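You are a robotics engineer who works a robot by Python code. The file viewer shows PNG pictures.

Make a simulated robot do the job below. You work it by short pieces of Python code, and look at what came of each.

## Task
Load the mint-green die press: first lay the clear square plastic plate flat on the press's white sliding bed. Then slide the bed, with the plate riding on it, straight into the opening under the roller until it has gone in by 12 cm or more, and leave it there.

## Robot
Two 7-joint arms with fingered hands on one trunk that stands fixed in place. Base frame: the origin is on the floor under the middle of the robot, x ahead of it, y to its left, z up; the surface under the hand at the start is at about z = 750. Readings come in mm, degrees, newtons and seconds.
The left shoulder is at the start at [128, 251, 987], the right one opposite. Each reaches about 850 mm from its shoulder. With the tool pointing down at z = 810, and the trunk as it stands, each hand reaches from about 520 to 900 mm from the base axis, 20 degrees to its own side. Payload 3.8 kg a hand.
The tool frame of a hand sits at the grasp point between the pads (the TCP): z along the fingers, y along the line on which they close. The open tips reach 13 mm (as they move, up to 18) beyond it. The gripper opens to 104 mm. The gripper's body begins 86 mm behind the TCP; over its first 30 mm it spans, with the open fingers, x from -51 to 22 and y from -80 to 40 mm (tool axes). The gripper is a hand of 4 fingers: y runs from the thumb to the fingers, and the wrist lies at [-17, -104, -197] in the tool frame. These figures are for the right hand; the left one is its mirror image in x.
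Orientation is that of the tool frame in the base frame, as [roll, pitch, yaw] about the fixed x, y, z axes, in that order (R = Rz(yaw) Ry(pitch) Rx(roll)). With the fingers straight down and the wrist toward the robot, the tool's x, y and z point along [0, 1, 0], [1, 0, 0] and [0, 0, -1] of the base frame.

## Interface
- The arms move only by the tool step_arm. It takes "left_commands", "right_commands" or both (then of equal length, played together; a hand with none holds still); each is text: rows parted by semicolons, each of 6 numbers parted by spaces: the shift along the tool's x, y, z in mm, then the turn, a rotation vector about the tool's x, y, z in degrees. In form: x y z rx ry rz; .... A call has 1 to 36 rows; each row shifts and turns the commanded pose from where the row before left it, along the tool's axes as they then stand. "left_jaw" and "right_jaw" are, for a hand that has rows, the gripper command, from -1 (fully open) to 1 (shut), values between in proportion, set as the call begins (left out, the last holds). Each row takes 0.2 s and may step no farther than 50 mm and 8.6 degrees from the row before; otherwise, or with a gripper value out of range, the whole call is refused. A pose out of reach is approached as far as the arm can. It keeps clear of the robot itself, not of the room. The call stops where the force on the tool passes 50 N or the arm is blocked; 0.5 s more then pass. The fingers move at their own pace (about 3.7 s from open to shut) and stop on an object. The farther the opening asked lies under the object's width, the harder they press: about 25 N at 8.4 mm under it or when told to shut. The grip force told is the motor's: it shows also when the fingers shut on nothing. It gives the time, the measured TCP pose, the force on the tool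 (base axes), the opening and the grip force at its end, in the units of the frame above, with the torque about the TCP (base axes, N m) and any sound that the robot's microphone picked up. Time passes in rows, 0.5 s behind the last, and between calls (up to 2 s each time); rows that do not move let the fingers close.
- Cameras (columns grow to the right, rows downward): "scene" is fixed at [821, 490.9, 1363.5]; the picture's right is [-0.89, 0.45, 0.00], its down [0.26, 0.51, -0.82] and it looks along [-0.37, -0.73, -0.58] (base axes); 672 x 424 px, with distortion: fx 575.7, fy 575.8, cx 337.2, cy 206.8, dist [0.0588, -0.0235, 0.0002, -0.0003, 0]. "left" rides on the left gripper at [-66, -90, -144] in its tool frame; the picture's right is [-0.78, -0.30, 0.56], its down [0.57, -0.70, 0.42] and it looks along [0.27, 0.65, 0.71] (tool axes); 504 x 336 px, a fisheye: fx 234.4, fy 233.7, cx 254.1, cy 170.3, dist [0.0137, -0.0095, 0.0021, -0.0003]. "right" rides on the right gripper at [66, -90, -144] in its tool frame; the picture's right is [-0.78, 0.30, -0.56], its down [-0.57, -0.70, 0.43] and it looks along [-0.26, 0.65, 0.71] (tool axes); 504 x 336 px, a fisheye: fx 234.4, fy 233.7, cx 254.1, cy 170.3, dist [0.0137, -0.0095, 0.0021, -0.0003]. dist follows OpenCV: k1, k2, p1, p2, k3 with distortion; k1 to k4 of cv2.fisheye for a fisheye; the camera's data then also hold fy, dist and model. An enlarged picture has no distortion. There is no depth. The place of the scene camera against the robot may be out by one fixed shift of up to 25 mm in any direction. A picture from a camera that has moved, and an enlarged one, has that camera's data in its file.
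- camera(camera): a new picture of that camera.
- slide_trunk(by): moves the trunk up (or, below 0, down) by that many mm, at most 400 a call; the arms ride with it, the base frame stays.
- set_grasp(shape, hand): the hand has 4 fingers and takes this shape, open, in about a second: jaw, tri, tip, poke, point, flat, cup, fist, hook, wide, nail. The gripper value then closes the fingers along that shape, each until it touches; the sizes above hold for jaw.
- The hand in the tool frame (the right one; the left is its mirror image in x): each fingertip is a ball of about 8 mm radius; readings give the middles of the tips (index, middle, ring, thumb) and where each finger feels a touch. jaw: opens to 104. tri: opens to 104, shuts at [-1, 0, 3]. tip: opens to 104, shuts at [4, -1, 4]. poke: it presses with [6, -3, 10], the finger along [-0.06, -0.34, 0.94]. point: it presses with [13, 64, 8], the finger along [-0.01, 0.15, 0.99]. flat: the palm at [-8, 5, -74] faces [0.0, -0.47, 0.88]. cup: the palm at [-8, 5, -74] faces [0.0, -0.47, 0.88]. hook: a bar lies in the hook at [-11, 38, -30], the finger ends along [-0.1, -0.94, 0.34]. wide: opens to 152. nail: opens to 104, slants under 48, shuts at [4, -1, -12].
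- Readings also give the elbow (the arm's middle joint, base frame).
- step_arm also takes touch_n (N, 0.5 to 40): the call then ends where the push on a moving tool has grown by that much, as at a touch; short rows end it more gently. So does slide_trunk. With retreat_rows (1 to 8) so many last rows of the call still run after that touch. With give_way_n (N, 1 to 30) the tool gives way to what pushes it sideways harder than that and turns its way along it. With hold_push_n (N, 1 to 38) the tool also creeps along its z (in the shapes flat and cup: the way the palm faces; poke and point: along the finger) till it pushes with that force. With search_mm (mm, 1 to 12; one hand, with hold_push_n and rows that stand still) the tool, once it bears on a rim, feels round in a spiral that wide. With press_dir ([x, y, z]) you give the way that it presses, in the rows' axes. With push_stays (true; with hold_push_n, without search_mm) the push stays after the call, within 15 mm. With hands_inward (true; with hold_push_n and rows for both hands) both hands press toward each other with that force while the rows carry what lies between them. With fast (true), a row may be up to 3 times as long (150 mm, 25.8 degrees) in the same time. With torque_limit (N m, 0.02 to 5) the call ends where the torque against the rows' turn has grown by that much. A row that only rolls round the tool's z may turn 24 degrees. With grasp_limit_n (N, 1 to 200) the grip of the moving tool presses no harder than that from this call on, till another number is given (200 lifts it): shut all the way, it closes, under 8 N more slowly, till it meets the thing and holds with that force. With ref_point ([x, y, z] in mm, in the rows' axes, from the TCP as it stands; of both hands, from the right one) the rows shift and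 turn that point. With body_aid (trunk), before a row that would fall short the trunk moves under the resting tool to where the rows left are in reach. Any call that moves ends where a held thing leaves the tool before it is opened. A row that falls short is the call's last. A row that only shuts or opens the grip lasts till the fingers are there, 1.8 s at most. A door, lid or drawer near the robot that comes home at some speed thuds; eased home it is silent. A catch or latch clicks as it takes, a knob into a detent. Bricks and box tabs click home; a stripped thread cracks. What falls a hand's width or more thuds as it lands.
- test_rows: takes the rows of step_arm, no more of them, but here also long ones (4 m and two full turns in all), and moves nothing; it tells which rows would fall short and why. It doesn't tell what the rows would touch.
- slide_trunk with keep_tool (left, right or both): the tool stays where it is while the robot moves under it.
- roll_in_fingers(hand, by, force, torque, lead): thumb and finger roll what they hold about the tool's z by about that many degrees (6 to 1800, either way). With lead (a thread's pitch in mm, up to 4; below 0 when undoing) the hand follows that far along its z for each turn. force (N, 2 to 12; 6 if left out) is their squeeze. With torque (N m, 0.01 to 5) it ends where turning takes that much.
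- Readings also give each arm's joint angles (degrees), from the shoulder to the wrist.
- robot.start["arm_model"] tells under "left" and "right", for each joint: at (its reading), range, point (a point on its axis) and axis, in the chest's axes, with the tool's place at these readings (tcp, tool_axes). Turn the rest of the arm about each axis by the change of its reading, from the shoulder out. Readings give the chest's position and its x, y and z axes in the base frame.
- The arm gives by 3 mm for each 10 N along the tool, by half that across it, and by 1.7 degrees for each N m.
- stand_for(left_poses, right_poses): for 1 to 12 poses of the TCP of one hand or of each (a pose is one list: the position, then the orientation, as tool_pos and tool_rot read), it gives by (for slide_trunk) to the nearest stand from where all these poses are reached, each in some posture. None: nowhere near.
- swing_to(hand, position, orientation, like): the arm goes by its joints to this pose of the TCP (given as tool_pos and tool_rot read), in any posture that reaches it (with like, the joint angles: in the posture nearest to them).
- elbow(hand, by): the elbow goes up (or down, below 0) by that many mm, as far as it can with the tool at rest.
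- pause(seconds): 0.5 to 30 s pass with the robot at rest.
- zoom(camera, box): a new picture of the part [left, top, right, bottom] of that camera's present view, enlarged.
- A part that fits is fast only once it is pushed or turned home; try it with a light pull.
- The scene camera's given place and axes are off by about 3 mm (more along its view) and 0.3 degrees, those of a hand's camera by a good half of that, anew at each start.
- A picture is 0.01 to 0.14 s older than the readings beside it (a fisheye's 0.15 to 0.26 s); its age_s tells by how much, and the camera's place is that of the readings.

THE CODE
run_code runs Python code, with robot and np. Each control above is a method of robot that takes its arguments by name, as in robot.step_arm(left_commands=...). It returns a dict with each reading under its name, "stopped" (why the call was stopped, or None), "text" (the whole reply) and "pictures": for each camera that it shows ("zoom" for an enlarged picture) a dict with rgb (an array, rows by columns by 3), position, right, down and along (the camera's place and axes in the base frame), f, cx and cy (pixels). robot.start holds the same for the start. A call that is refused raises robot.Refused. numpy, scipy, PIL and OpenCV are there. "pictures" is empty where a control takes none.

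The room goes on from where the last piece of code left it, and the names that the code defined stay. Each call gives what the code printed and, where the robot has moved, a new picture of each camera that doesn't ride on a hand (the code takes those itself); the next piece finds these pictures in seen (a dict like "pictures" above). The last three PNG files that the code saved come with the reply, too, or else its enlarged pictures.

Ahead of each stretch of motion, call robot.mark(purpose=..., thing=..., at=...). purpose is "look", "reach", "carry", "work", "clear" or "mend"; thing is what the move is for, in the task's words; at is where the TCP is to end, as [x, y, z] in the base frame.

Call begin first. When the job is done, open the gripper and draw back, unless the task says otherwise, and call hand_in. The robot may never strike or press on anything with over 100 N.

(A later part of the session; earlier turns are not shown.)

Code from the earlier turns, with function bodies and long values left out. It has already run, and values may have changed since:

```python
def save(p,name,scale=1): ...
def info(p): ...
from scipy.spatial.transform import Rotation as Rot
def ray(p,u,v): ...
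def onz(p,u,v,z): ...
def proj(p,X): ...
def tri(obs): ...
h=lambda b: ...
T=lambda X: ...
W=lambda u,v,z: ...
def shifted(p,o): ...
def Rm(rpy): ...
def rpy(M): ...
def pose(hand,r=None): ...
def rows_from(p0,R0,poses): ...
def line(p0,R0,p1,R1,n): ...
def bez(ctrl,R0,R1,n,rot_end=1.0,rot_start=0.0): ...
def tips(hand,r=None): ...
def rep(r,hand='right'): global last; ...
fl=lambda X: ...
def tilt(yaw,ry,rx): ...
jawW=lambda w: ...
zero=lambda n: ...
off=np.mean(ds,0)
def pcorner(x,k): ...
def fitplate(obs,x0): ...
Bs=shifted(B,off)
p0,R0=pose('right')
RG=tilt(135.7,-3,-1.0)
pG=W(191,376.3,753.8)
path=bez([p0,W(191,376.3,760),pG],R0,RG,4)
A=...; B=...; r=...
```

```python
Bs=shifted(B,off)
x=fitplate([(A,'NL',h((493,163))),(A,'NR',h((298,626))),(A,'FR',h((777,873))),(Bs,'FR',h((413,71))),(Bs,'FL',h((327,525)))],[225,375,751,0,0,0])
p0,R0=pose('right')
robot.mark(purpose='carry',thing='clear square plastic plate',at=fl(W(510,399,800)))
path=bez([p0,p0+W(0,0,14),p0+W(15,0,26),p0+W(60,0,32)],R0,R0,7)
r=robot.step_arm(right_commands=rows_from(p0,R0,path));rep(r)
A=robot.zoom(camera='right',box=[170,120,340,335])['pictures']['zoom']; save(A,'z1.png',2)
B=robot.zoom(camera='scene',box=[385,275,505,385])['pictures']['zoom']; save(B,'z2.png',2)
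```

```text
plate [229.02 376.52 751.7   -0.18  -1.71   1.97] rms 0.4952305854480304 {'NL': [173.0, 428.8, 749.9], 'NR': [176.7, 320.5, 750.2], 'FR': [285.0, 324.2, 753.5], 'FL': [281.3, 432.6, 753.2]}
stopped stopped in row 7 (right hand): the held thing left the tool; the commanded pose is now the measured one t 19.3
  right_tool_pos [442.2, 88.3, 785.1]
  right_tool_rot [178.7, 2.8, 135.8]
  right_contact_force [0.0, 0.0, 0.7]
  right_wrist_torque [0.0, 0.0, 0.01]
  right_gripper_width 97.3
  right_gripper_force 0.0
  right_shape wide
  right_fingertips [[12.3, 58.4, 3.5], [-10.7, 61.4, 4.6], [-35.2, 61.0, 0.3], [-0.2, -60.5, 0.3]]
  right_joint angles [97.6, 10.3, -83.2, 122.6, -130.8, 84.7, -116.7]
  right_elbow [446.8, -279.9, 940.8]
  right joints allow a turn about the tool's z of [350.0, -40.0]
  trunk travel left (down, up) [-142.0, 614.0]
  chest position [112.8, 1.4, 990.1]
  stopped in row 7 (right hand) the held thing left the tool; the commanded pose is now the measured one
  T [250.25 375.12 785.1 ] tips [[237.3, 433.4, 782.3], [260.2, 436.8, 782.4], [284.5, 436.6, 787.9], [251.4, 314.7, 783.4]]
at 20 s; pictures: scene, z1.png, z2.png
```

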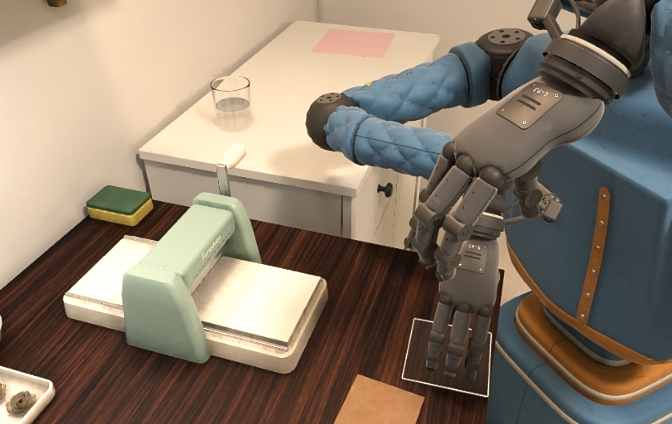

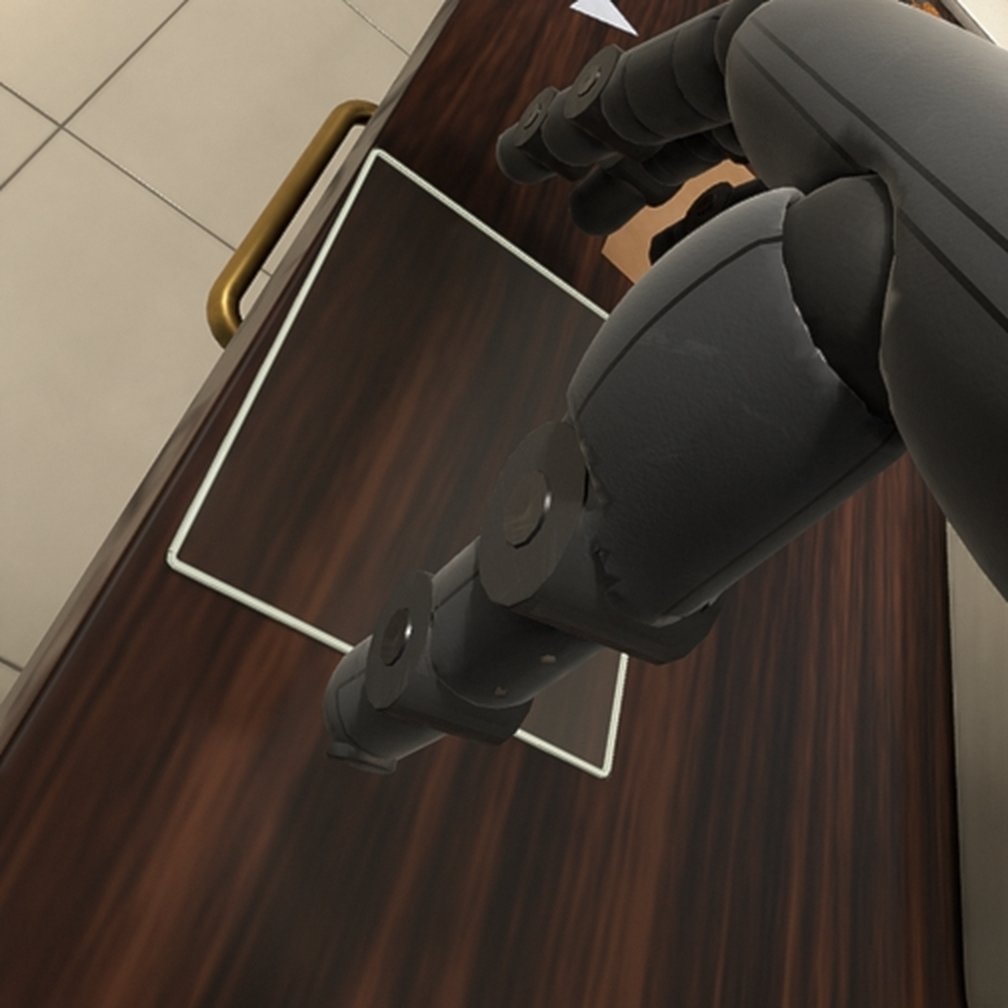

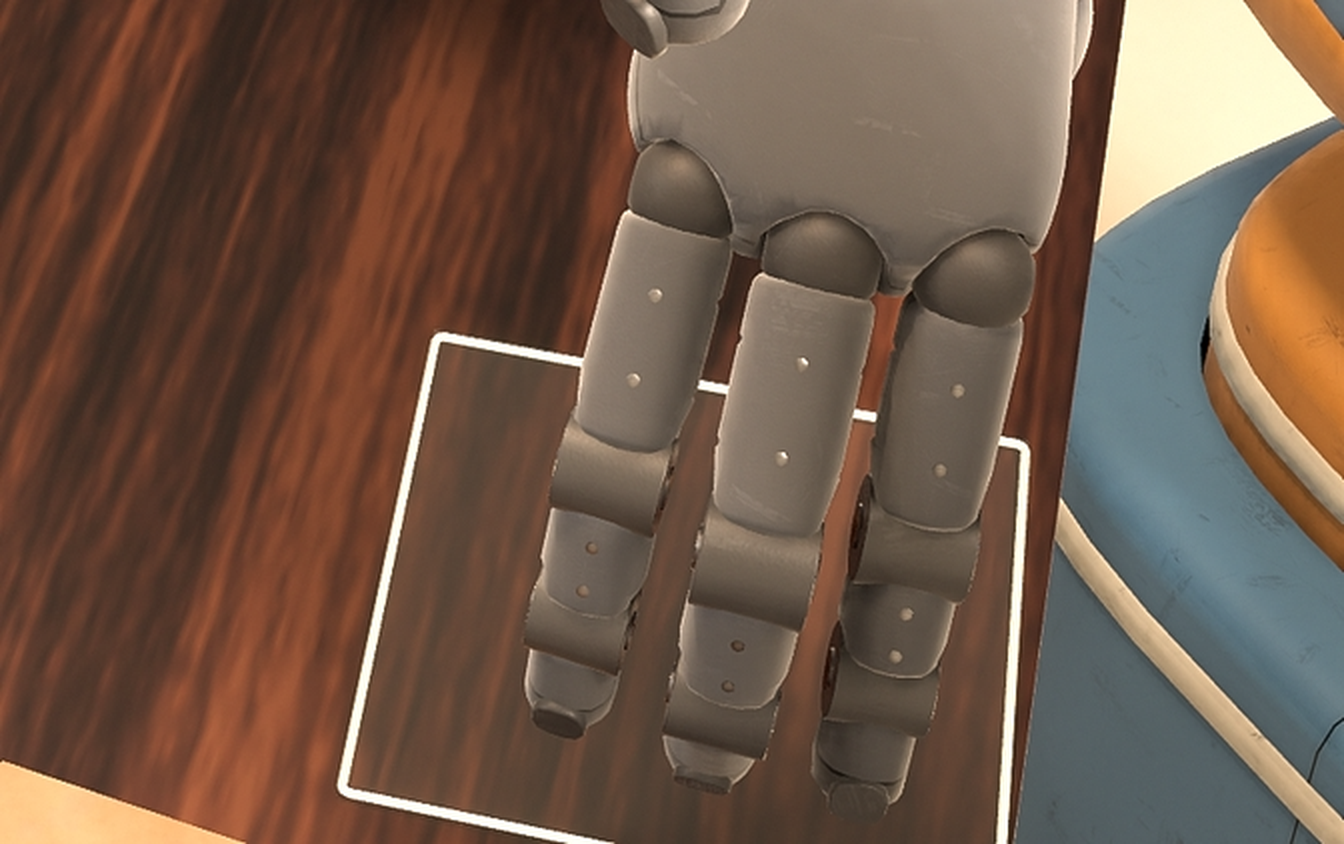

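```python
Bs=shifted(B,off)
x=fitplate([(A,'NL',h((376,153))),(A,'NR',h((173,561))),(A,'FR',h((606,773))),(Bs,'FR',h((439,337))),(Bs,'FL',h((344,791))),(Bs,'NR',h((1025,445)))],[225,375,751,0,0,0])
print([T(onz(A,*h(q),750.5)) for q in [(376,153),(173,561),(606,773)]])
print('edge',[T(onz(A,*h(q),749.3)) for q in [(458,5),(3,762)]])
p0,R0=pose('right')
for vv in (375,390):
  way=[(W(275,378,762),tilt(136,0,-1)),(W(232,vv,762),tilt(136,0,-1)),(W(188,vv,764),tilt(138,-12,-1)),(W(188,vv,750),tilt(138,-12,-1)),(W(300,390,780),tilt(135,-12,-1)),(W(400,400,820),tilt(135,-12,-1)),(W(510,400,800),tilt(135,-8,-1))]
  print(robot.test_rows(right_commands=rows_from(p0,R0,way))['text'])
```

```text
plate [271.23 386.14 750.29   0.02   0.06   3.47] rms 0.587518510784506 {'NL': [213.8, 437.0, 750.4], 'NR': [220.4, 328.8, 750.3], 'FR': [328.6, 335.3, 750.2], 'FL': [322.0, 443.5, 750.2]}
[array([214.65, 437.19, 750.5 ]), array([220.99, 328.43, 750.5 ]), array([330.06, 334.77, 750.5 ])]
edge [array([213.2 , 508.65, 749.3 ]), array([213.57, 292.32, 749.3 ])]
every row is in reach
right fingertips at the last pose, as now bent (base frame): [[677.0, -27.0, 798.0], [695.0, -42.0, 800.0], [711.0, -59.0, 808.0], [601.0, -121.0, 800.0]]
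every row is in reach
right fingertips at the last pose, as now bent (base frame): [[677.0, -27.0, 798.0], [695.0, -42.0, 800.0], [710.0, -59.0, 808.0], [601.0, -121.0, 800.0]]
at 22 s; pictures: scene
```

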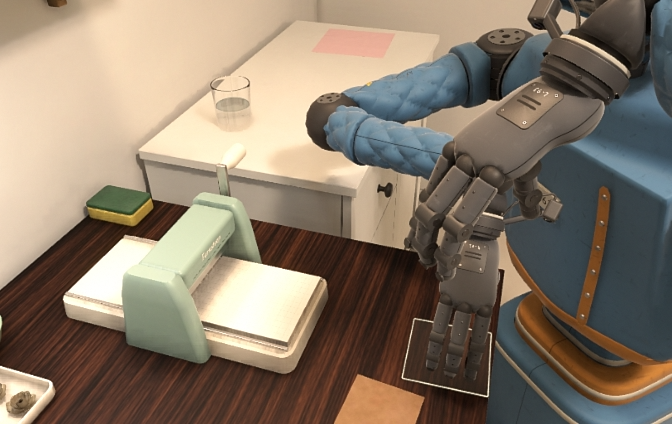

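```python
p0,R0=pose('right')
RD=tilt(136.5,0,-1.2)
robot.mark(purpose='mend',thing='clear square plastic plate',at=fl(W(231,383,763)))
path=bez([p0,W(275,383,782),W(277,383,769)],R0,RD,6)+line(W(277,383,769),RD,W(277,383,759),RD,5)
r=robot.step_arm(right_commands=rows_from(p0,R0,path),right_jaw=jawW(78),touch_n=2.0);rep(r)
p0,R0=pose('right')
if r['stopped'] and 760<p0[2]<767:
    R1_=Rot.from_euler('z',2,degrees=True).as_matrix()@R0
    path=bez([p0,p0+W(-46,0,0)],R0,R1_,6)
    r=robot.step_arm(right_commands=rows_from(p0,R0,path),hold_push_n=3);rep(r)
A=robot.zoom(camera='right',box=[140,120,310,335])['pictures']['zoom']; save(A,'z1.png',2)
B=robot.zoom(camera='scene',box=[420,310,540,420])['pictures']['zoom']; save(B,'z2.png',2)
```

```text
stopped stopped in row 10 (right hand): the force on the tool changed by as much as was asked; the commanded pose now lies on the row's line, as far along as the tool got t 25.2
  right_tool_pos [466.1, 74.9, 765.1]
  right_tool_rot [179.1, 0.3, 136.3]
  right_contact_force [1.0, -0.7, 2.0]
  right_wrist_torque [-0.07, 0.0, 0.03]
  right_gripper_width 78.5
  right_gripper_force 0.0
  right_shape wide
  right_fingertips [[10.7, 46.8, 3.8], [-10.9, 48.1, 3.7], [-34.2, 48.5, -0.6], [-0.2, -49.0, 2.6]]
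  right_touch [None, [-7.5, 48.5, 13.2], None, [2.9, -53.9, 11.2]]
  right_joint angles [94.9, 15.3, -83.8, 120.3, -130.9, 77.9, -121.6]
  right_elbow [441.2, -304.2, 922.6]
  right joints allow a turn about the tool's z of [360.0, -30.0]
  trunk travel left (down, up) [-142.0, 614.0]
  chest position [112.8, 1.2, 990.1]
  stopped in row 10 (right hand) the force on the tool changed by as much as was asked; the commanded pose now lies on the row's line, as far along as the tool got
  T [276.62 382.54 765.1 ] tips [[264.9, 429.1, 762.0], [286.4, 430.9, 762.2], [309.7, 431.8, 766.6], [277.9, 333.6, 761.7]]
stopped None t 26.9
  right_tool_pos [434.3, 108.3, 765.3]
  right_tool_rot [178.9, 0.0, 138.3]
  right_contact_force [-0.7, -0.8, 2.9]
  right_wrist_torque [-0.14, 0.11, 0.07]
  right_gripper_width 79.0
  right_gripper_force 0.1
  right_shape wide
  right_fingertips [[10.7, 46.8, 3.8], [-10.9, 48.1, 3.7], [-34.2, 48.5, -0.6], [0.5, -48.1, 2.8]]
  right_touch [None, None, None, [1.3, -54.1, 10.9]]
  right_joint angles [94.7, 8.9, -84.9, 120.3, -132.5, 80.3, -117.9]
  right_elbow [443.2, -271.7, 924.6]
  right joints allow a turn about the tool's z of [120.0, -40.0]
  trunk travel left (down, up) [-142.0, 614.0]
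  chest position [112.7, 1.2, 990.1]
  T [230.52 383.68 765.3 ] tips [[217.1, 429.8, 762.4], [238.6, 432.4, 762.5], [261.9, 434.0, 766.8], [232.8, 335.7, 761.6]]
at 27 s; pictures: scene, z1.png, z2.png
```

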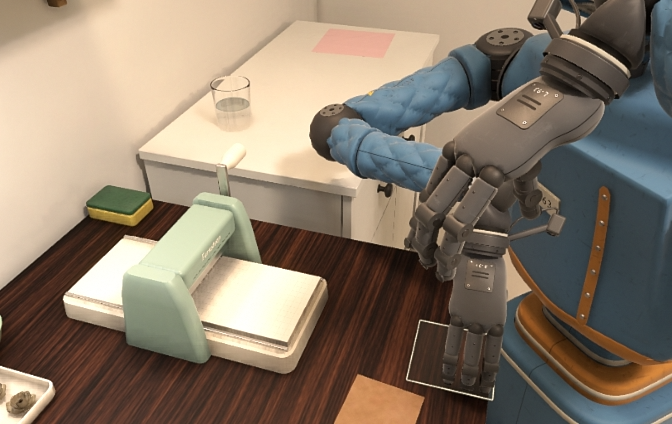

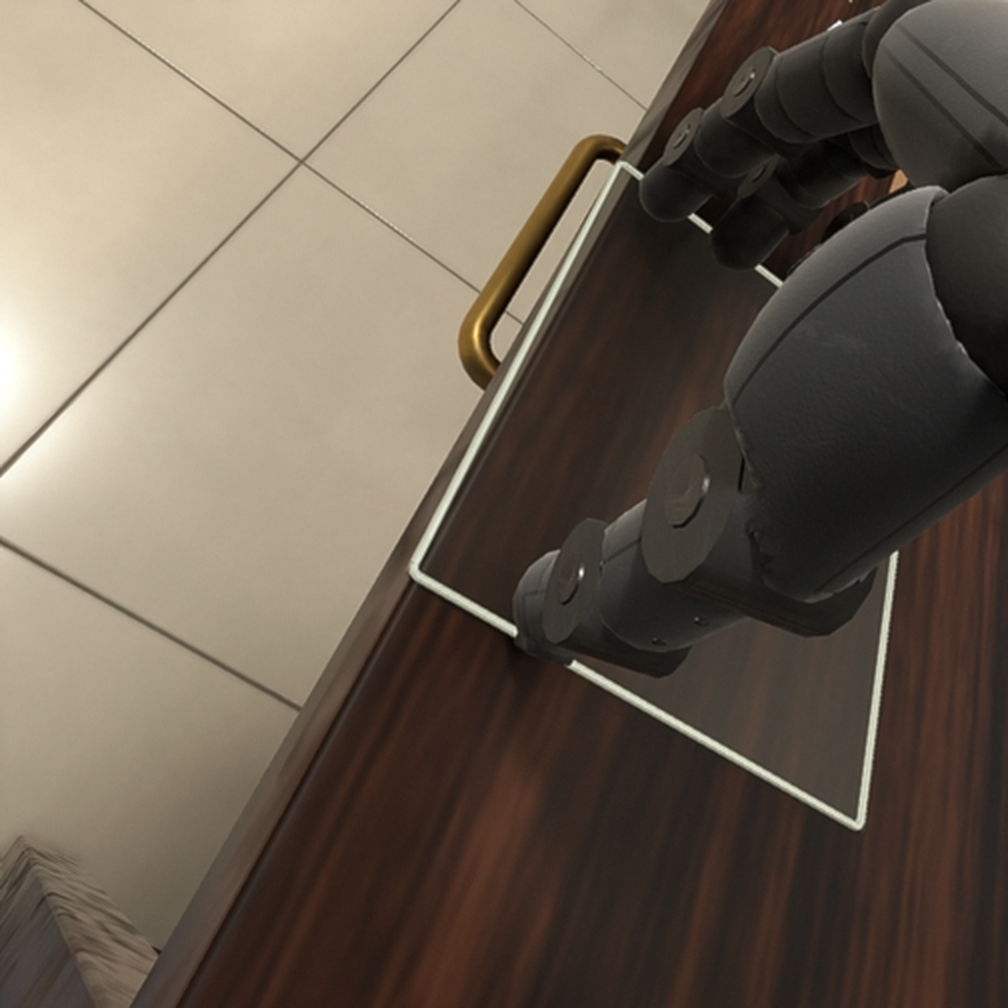

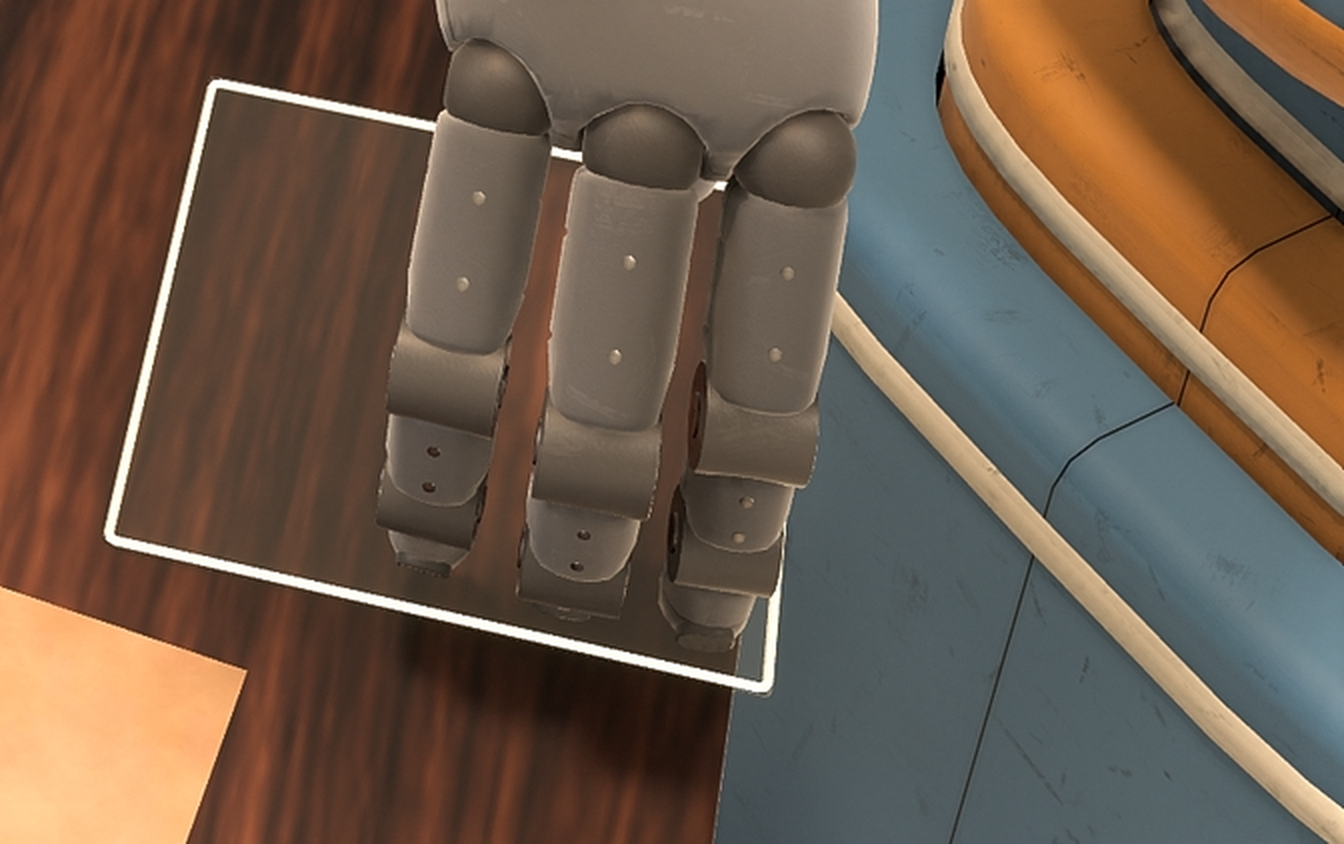

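```python
Bs=shifted(B,off)
x=fitplate([(A,'NL',h((621,165))),(A,'NR',h((415,573))),(A,'FR',h((859,825))),(Bs,'FR',h((216,84))),(Bs,'FL',h((110,538))),(Bs,'NL',h((767,687)))],[225,375,751,0,0,0])
print([T(onz(A,*h(q),751.5)) for q in [(621,165),(415,573),(859,825)]])
print('edge',[T(onz(A,*h(q),749.5)) for q in [(727,5),(185,1000)]])
```

```text
plate [263.47 388.12 750.29  -0.03   0.26   2.16] rms 0.33324707439658363 {'NL': [207.3, 440.2, 750.5], 'NR': [211.4, 331.9, 750.6], 'FR': [319.7, 336.0, 750.1], 'FL': [315.6, 444.3, 750.0]}
[array([207.28, 439.68, 751.5 ]), array([211.32, 331.28, 751.5 ]), array([319.31, 335.32, 751.5 ])]
edge [array([212.18, 530.61, 749.5 ]), array([212.28, 273.82, 749.5 ])]
at 27 s; pictures: none, as the robot has not moved
```

```python
p0,R0=pose('right')
RD=tilt(137.2,-1.5,-1.0)
robot.mark(purpose='mend',thing='clear square plastic plate',at=fl(W(193,384,762)))
pD=W(234,384.2,765)
path=bez([p0,p0+W(0,0,3),pD+W(0,0,3),pD],R0,RD,4)+line(pD,RD,pD+W(0,0,-5),RD,5)
r=robot.step_arm(right_commands=rows_from(p0,R0,path),right_jaw=jawW(98.5),touch_n=3.0);rep(r)
A=robot.zoom(camera='right',box=[160,120,330,335])['pictures']['zoom']; save(A,'z1.png',2)
```

```text
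stopped stopped in row 9 (right hand): the force on the tool changed by as much as was asked; the commanded pose now lies on the row's line, as far along as the tool got t 29.1
  right_tool_pos [436.5, 107.0, 763.0]
  right_tool_rot [178.9, 1.2, 137.6]
  right_contact_force [-0.8, -0.2, 4.2]
  right_wrist_torque [-0.06, 0.07, -0.03]
  right_gripper_width 96.2
  right_gripper_force 4.9
  right_shape wide
  right_fingertips [[12.1, 53.7, 4.2], [-10.9, 55.4, 4.3], [-35.1, 56.1, 0.7], [-0.1, -56.7, 2.2]]
  right_touch [[12.2, 54.7, 10.6], None, None, [-0.3, -55.1, 9.2]]
  right_joint angles [95.1, 8.5, -85.6, 120.1, -133.3, 81.2, -117.3]
  right_elbow [443.7, -267.7, 924.5]
  right joints allow a turn about the tool's z of [110.0, -40.0]
  trunk travel left (down, up) [-142.0, 614.0]
  chest position [112.4, 1.2, 990.2]
  stopped in row 9 (right hand) the force on the tool changed by as much as was asked; the commanded pose now lies on the row's line, as far along as the tool got
  T [232.99 384.31 763.  ] tips [[218.5, 437.5, 759.6], [241.4, 440.2, 760.0], [265.5, 441.9, 764.1], [235.7, 327.7, 759.7]]
at 29 s; pictures: scene, z1.png
```

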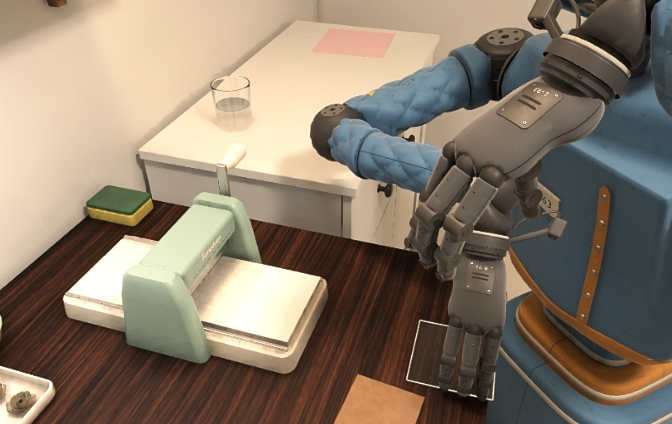

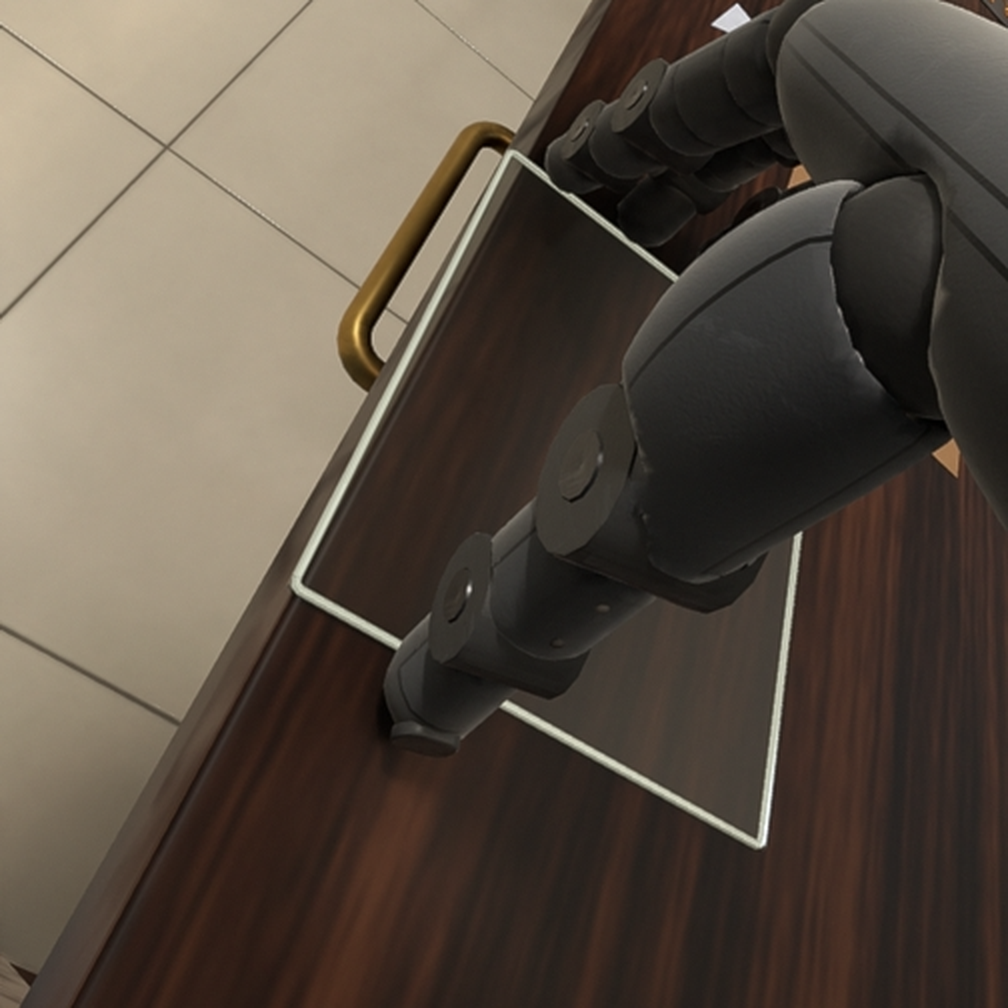

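```python
p0,R0=pose('right')
R1_=Rot.from_euler('z',2,degrees=True).as_matrix()@R0
path=bez([p0,p0+W(-20,0,0),p0+W(-40,0,0.6)],R0,R1_,7)
r=robot.step_arm(right_commands=rows_from(p0,R0,path));rep(r)
A=robot.zoom(camera='right',box=[160,120,330,335])['pictures']['zoom']; save(A,'z1.png',2)
B=robot.zoom(camera='scene',box=[420,310,540,420])['pictures']['zoom']; save(B,'z2.png',2)
```

```text
stopped stopped in row 7 (right hand): the held thing left the tool; the commanded pose is now the measured one t 31.1
  right_tool_pos [408.8, 135.5, 761.8]
  right_tool_rot [179.1, 1.5, 139.5]
  right_contact_force [-0.7, 0.2, -0.1]
  right_wrist_torque [0.04, 0.03, -0.03]
  right_gripper_width 96.7
  right_gripper_force 0.0
  right_shape wide
  right_fingertips [[12.6, 53.9, 5.5], [-10.6, 56.9, 4.4], [-35.1, 56.1, 0.7], [0.5, -60.1, 1.4]]
  right_joint angles [95.3, 2.3, -86.7, 119.0, -134.2, 83.3, -114.7]
  right_elbow [443.3, -234.0, 926.3]
  right joints allow a turn about the tool's z of [80.0, -40.0]
  trunk travel left (down, up) [-142.0, 614.0]
  chest position [114.0, 2.4, 990.9]
  stopped in row 7 (right hand) the held thing left the tool; the commanded pose is now the measured one
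  T [193.25 384.88 761.8 ] tips [[176.6, 437.7, 756.8], [199.4, 442.5, 758.6], [223.8, 443.6, 762.9], [197.5, 325.0, 759.4]]
at 31 s; pictures: scene, z1.png, z2.png
```

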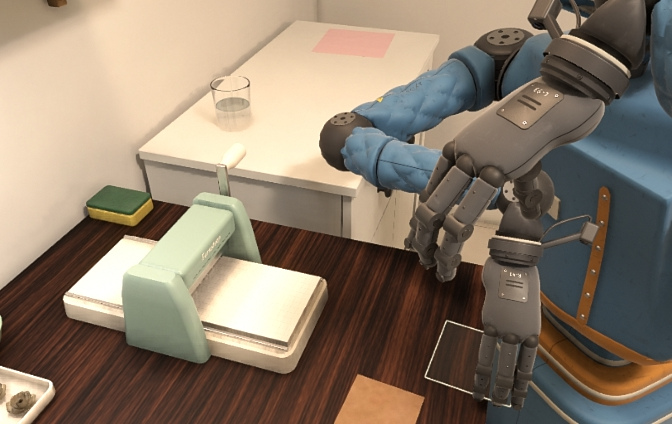

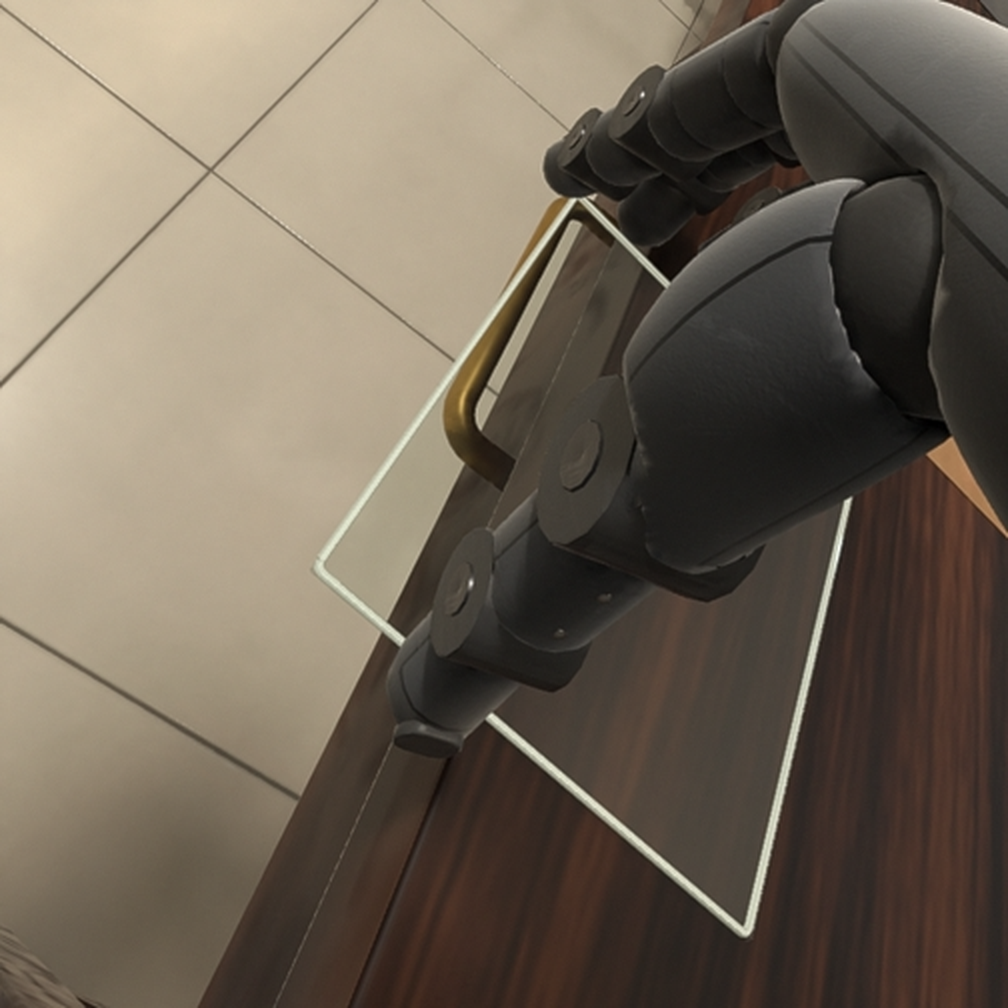

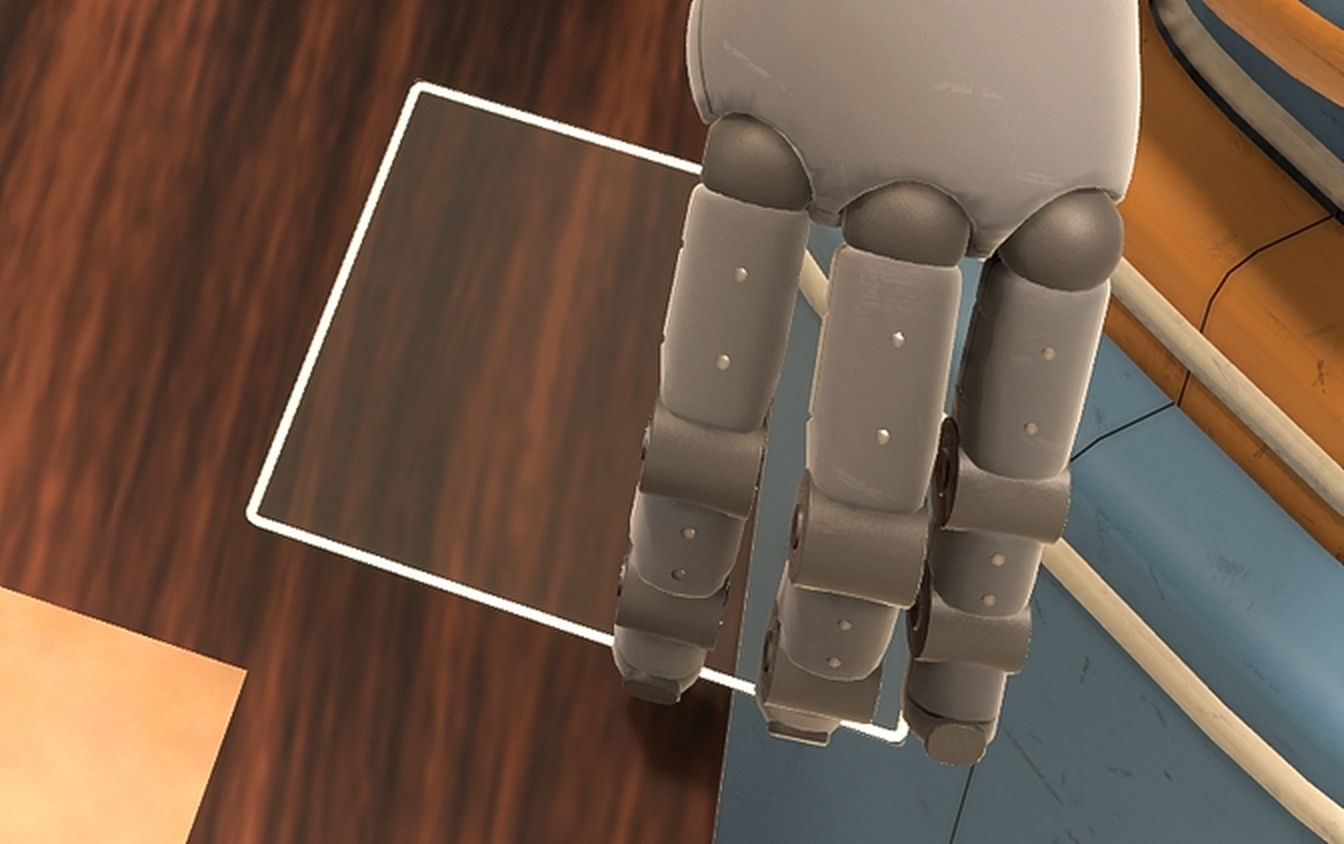

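```python
Bs=shifted(B,off)
x=fitplate([(A,'NL',h((577,198))),(A,'NR',h((318,568))),(A,'FR',h((747,934))),(Bs,'FR',h((419,87))),(Bs,'FL',h((252,515))),(Bs,'NL',h((901,738)))],[225,375,751,0,0,0])
print([T(onz(A,*h(q),751.5)) for q in [(577,198),(318,568),(747,934)]])
print('edge',[T(onz(A,*h(q),749.5)) for q in [(748,5),(360,1000)]])
```

```text
plate [234.44 385.29 751.18   0.46  -0.15  -5.68] rms 0.18347237087145493 {'NL': [185.9, 444.6, 751.5], 'NR': [175.1, 336.7, 750.6], 'FR': [283.0, 326.0, 750.9], 'FL': [293.7, 433.9, 751.8]}
[array([186.04, 444.33, 751.5 ]), array([174.99, 336.57, 751.5 ]), array([282.79, 325.84, 751.5 ])]
edge [array([211.9 , 582.29, 749.5 ]), array([213.17, 291.83, 749.5 ])]
at 31 s; pictures: none, as the robot has not moved
```

```python
def Rz(a): return Rot.from_euler('z',a,degrees=True).as_matrix()
def onplate(c,yaw,s,t=0,z=0):
    a=np.radians(yaw);return W(c[0]+(s-55)*np.cos(a)-t*np.sin(a),c[1]+(s-55)*np.sin(a)+t*np.cos(a),z)
p0,R0=pose('right')
c0=(233.4,382.6);c1=(222.2,381)
RD=tilt(129.3,-1.5,-1.0);RE=tilt(153,-1.5,-1.0)
pD=onplate(c0,-5.7,80,0,765.5)
path=bez([p0,p0+W(0,0,9),pD+W(0,0,6),pD],R0,RD,7,0.9,0.1)+line(pD,RD,pD+W(0,0,-5),RD,4)
RG=tilt(149.5,4,-1.4)
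t=robot.test_rows(right_commands=rows_from(p0,R0,path+[(onplate(c1,18,80,0,763),RE),(onplate(c1,18,17,0,765),RG),(onplate(c1,18,17,0,751),RG),(W(300,390,780),tilt(142,4,-1.4)),(W(400,400,820),tilt(135,4,-1.4)),(W(510,400,800),tilt(131,4,-1.4))]));print(t['text'])
if 'every row' in t['text']:
    robot.mark(purpose='mend',thing='clear square plastic plate',at=fl(onplate(c1,18,80,0,763)))
    r=robot.step_arm(right_commands=rows_from(p0,R0,path),touch_n=2.5);rep(r)
    A=robot.zoom(camera='right',box=[100,90,330,335])['pictures']['zoom']; save(A,'z1.png',2)
```

```text
every row is in reach
right fingertips at the last pose, as now bent (base frame): [[676.0, -35.0, 799.0], [694.0, -49.0, 799.0], [710.0, -68.0, 801.0], [598.0, -118.0, 799.0]]
stopped stopped in row 11 (right hand): the force on the tool changed by as much as was asked; the commanded pose now lies on the row's line, as far along as the tool got t 35.5
  right_tool_pos [451.4, 85.8, 763.0]
  right_tool_rot [179.0, 1.4, 129.2]
  right_contact_force [0.3, -0.4, 2.9]
  right_wrist_torque [-0.07, 0.04, 0.01]
  right_gripper_width 96.6
  right_gripper_force 0.1
  right_shape wide
  right_fingertips [[12.2, 56.3, 4.3], [-10.6, 56.9, 4.4], [-35.1, 56.1, 0.7], [-0.6, -57.6, 2.2]]
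  right_touch [[12.6, 54.4, 11.0], None, None, [0.6, -55.2, 9.0]]
  right_joint angles [95.5, 10.5, -85.7, 121.4, -134.7, 85.5, -110.8]
  right_elbow [442.2, -277.3, 924.6]
  right joints allow a turn about the tool's z of [350.0, -40.0]
  trunk travel left (down, up) [-142.0, 614.0]
  chest position [113.9, 2.1, 990.9]
  stopped in row 11 (right hand) the force on the tool changed by as much as was asked; the commanded pose now lies on the row's line, as far along as the tool got
  T [258.52 379.86 763.  ] tips [[252.2, 437.2, 759.4], [274.9, 435.5, 759.9], [299.1, 432.1, 764.1], [253.4, 322.5, 759.8]]
at 35 s; pictures: scene, z1.png
```

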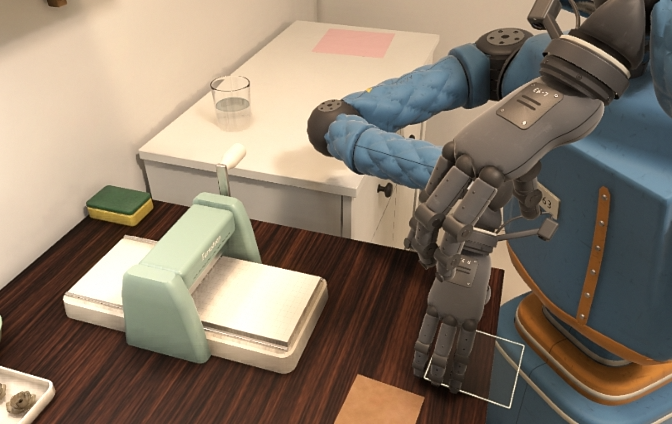

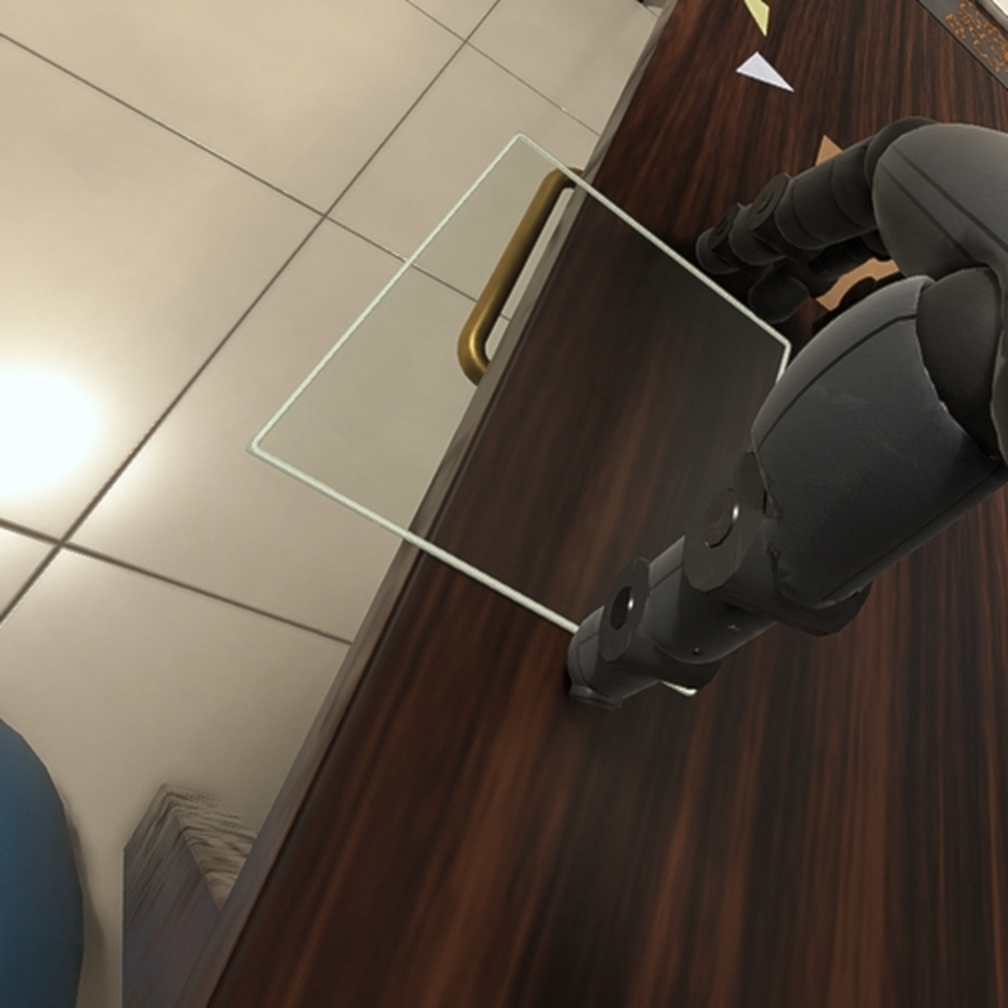

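```python
p0,R0=pose('right')
pE=onplate(c1,18,80,0,p0[2])
path=bez([p0,pE],R0,Rz(23.7)@R0,8)
r=robot.step_arm(right_commands=rows_from(p0,R0,path),hold_push_n=3.5);rep(r)
A=robot.zoom(camera='right',box=[100,90,330,335])['pictures']['zoom']; save(A,'z1.png',2)
B=robot.zoom(camera='scene',box=[420,310,540,420])['pictures']['zoom']; save(B,'z2.png',2)
```

```text
stopped None t 37.5
  right_tool_pos [448.6, 100.8, 763.5]
  right_tool_rot [179.1, 1.3, 152.8]
  right_contact_force [-0.1, -0.9, 2.9]
  right_wrist_torque [0.01, 0.03, -0.07]
  right_gripper_width 92.4
  right_gripper_force 0.0
  right_shape wide
  right_fingertips [[12.2, 56.3, 4.3], [-11.1, 57.6, 5.0], [-35.1, 56.1, 0.7], [0.5, -55.2, 2.1]]
  right_touch [[11.9, 55.8, 11.5], [-11.0, 57.1, 11.0], None, [1.1, -52.1, 9.5]]
  right_joint angles [96.8, 13.4, -85.8, 117.1, -124.4, 68.1, -136.5]
  right_elbow [444.8, -292.9, 933.5]
  right joints allow a turn about the tool's z of [140.0, -20.0]
  trunk travel left (down, up) [-142.0, 614.0]
  chest position [113.8, 2.0, 990.9]
  T [245.93 388.48 763.5 ] tips [[217.2, 438.4, 759.8], [239.0, 446.8, 759.7], [262.2, 452.6, 764.5], [262.4, 335.8, 760.5]]
at 38 s; pictures: scene, z1.png, z2.png
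```

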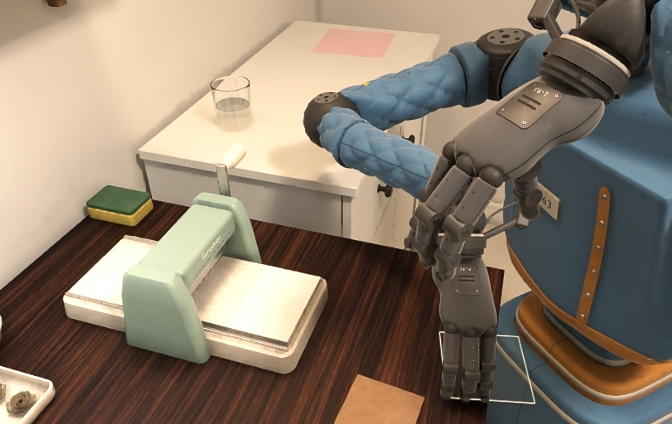

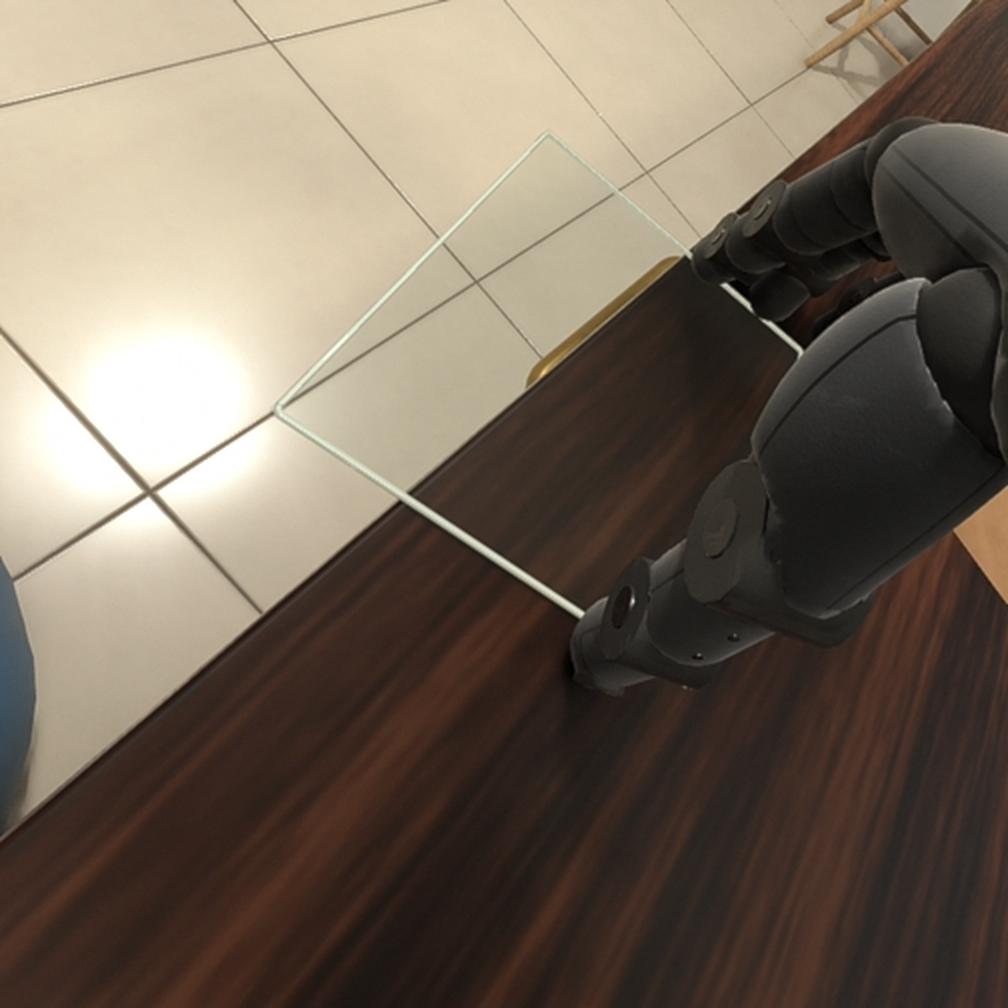

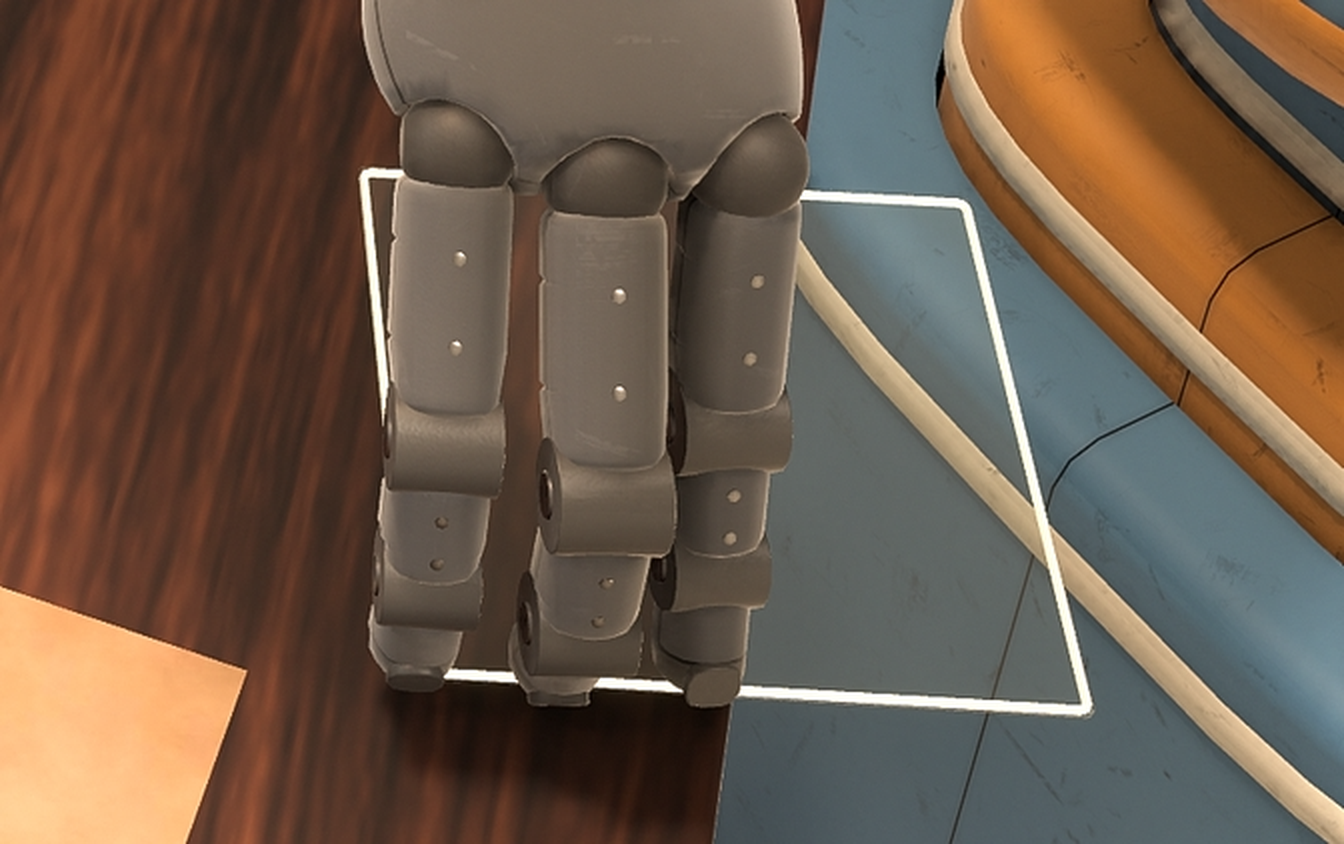

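```python
Bs=shifted(B,off)
x=fitplate([(A,'NL',h((548,134))),(A,'NR',h((279,409))),(Bs,'FR',h((365,175))),(Bs,'NR',h((965,204))),(Bs,'NL',h((1088,710)))],[225,375,751,0,0,15])
print([T(onz(A,*h(q),751.5)) for q in [(548,134),(279,409)]],[T(onz(Bs,*h(q),751)) for q in [(1088,710),(965,204),(365,175)]])
print('edge',[T(onz(A,*h(q),749.0)) for q in [(690,252),(400,500),(5,835)]],[T(onz(Bs,*h(q),749.0)) for q in [(731,720),(820,50)]])
```

```text
plate [222.58 389.31 750.05   0.33   0.48  13.95] rms 0.4760569395437941 {'NL': [156.9, 428.8, 750.8], 'NR': [183.0, 323.6, 750.2], 'FR': [288.2, 349.8, 749.3], 'FL': [262.1, 455.0, 749.9]}
[array([156.23, 428.37, 751.5 ]), array([182.18, 323.12, 751.5 ])] [array([157.74, 429.37, 751.  ]), array([183.96, 324.62, 751.  ]), array([288.47, 351.42, 751.  ])]
edge [array([211.36, 446.22, 749.  ]), array([211.21, 329.35, 749.  ]), array([210.82, 262.53, 749.  ])] [array([212.17, 447.61, 749.  ]), array([212.38, 291.65, 749.  ])]
at 38 s; pictures: none, as the robot has not moved
```

```python
p0,R0=pose('right')
cc=W(221.6,386.6,p0[2])
path=bez([p0,cc+Rz(5.5)@(p0-cc)+W(-0.4,0,0)],R0,Rz(5.5)@R0,3)
r=robot.step_arm(right_commands=rows_from(p0,R0,path),hold_push_n=3.0);rep(r)
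A=robot.zoom(camera='right',box=[100,90,330,335])['pictures']['zoom']; save(A,'z1.png',2)
B=robot.zoom(camera='scene',box=[420,310,540,420])['pictures']['zoom']; save(B,'z2.png',2)
```

```text
stopped None t 39.1
  right_tool_pos [450.3, 102.2, 762.9]
  right_tool_rot [178.7, 1.6, 158.3]
  right_contact_force [-0.1, -2.2, 3.2]
  right_wrist_torque [-0.03, -0.03, -0.01]
  right_gripper_width 92.3
  right_gripper_force 0.1
  right_shape wide
  right_fingertips [[12.2, 56.3, 4.3], [-11.2, 56.8, 4.1], [-35.1, 56.1, 0.7], [0.8, -54.5, 1.6]]
  right_touch [None, [-10.5, 57.1, 11.8], None, [1.0, -50.9, 9.2]]
  right_joint angles [97.1, 14.0, -85.8, 115.7, -121.0, 64.5, -143.7]
  right_elbow [443.8, -299.2, 936.2]
  right joints allow a turn about the tool's z of [140.0, -20.0]
  trunk travel left (down, up) [-142.0, 614.0]
  chest position [113.8, 1.9, 990.9]
  T [246.14 390.68 762.9 ] tips [[212.7, 437.7, 759.5], [234.0, 447.4, 760.4], [256.2, 456.1, 764.5], [267.0, 340.4, 760.0]]
at 39 s; pictures: scene, z1.png, z2.png
```

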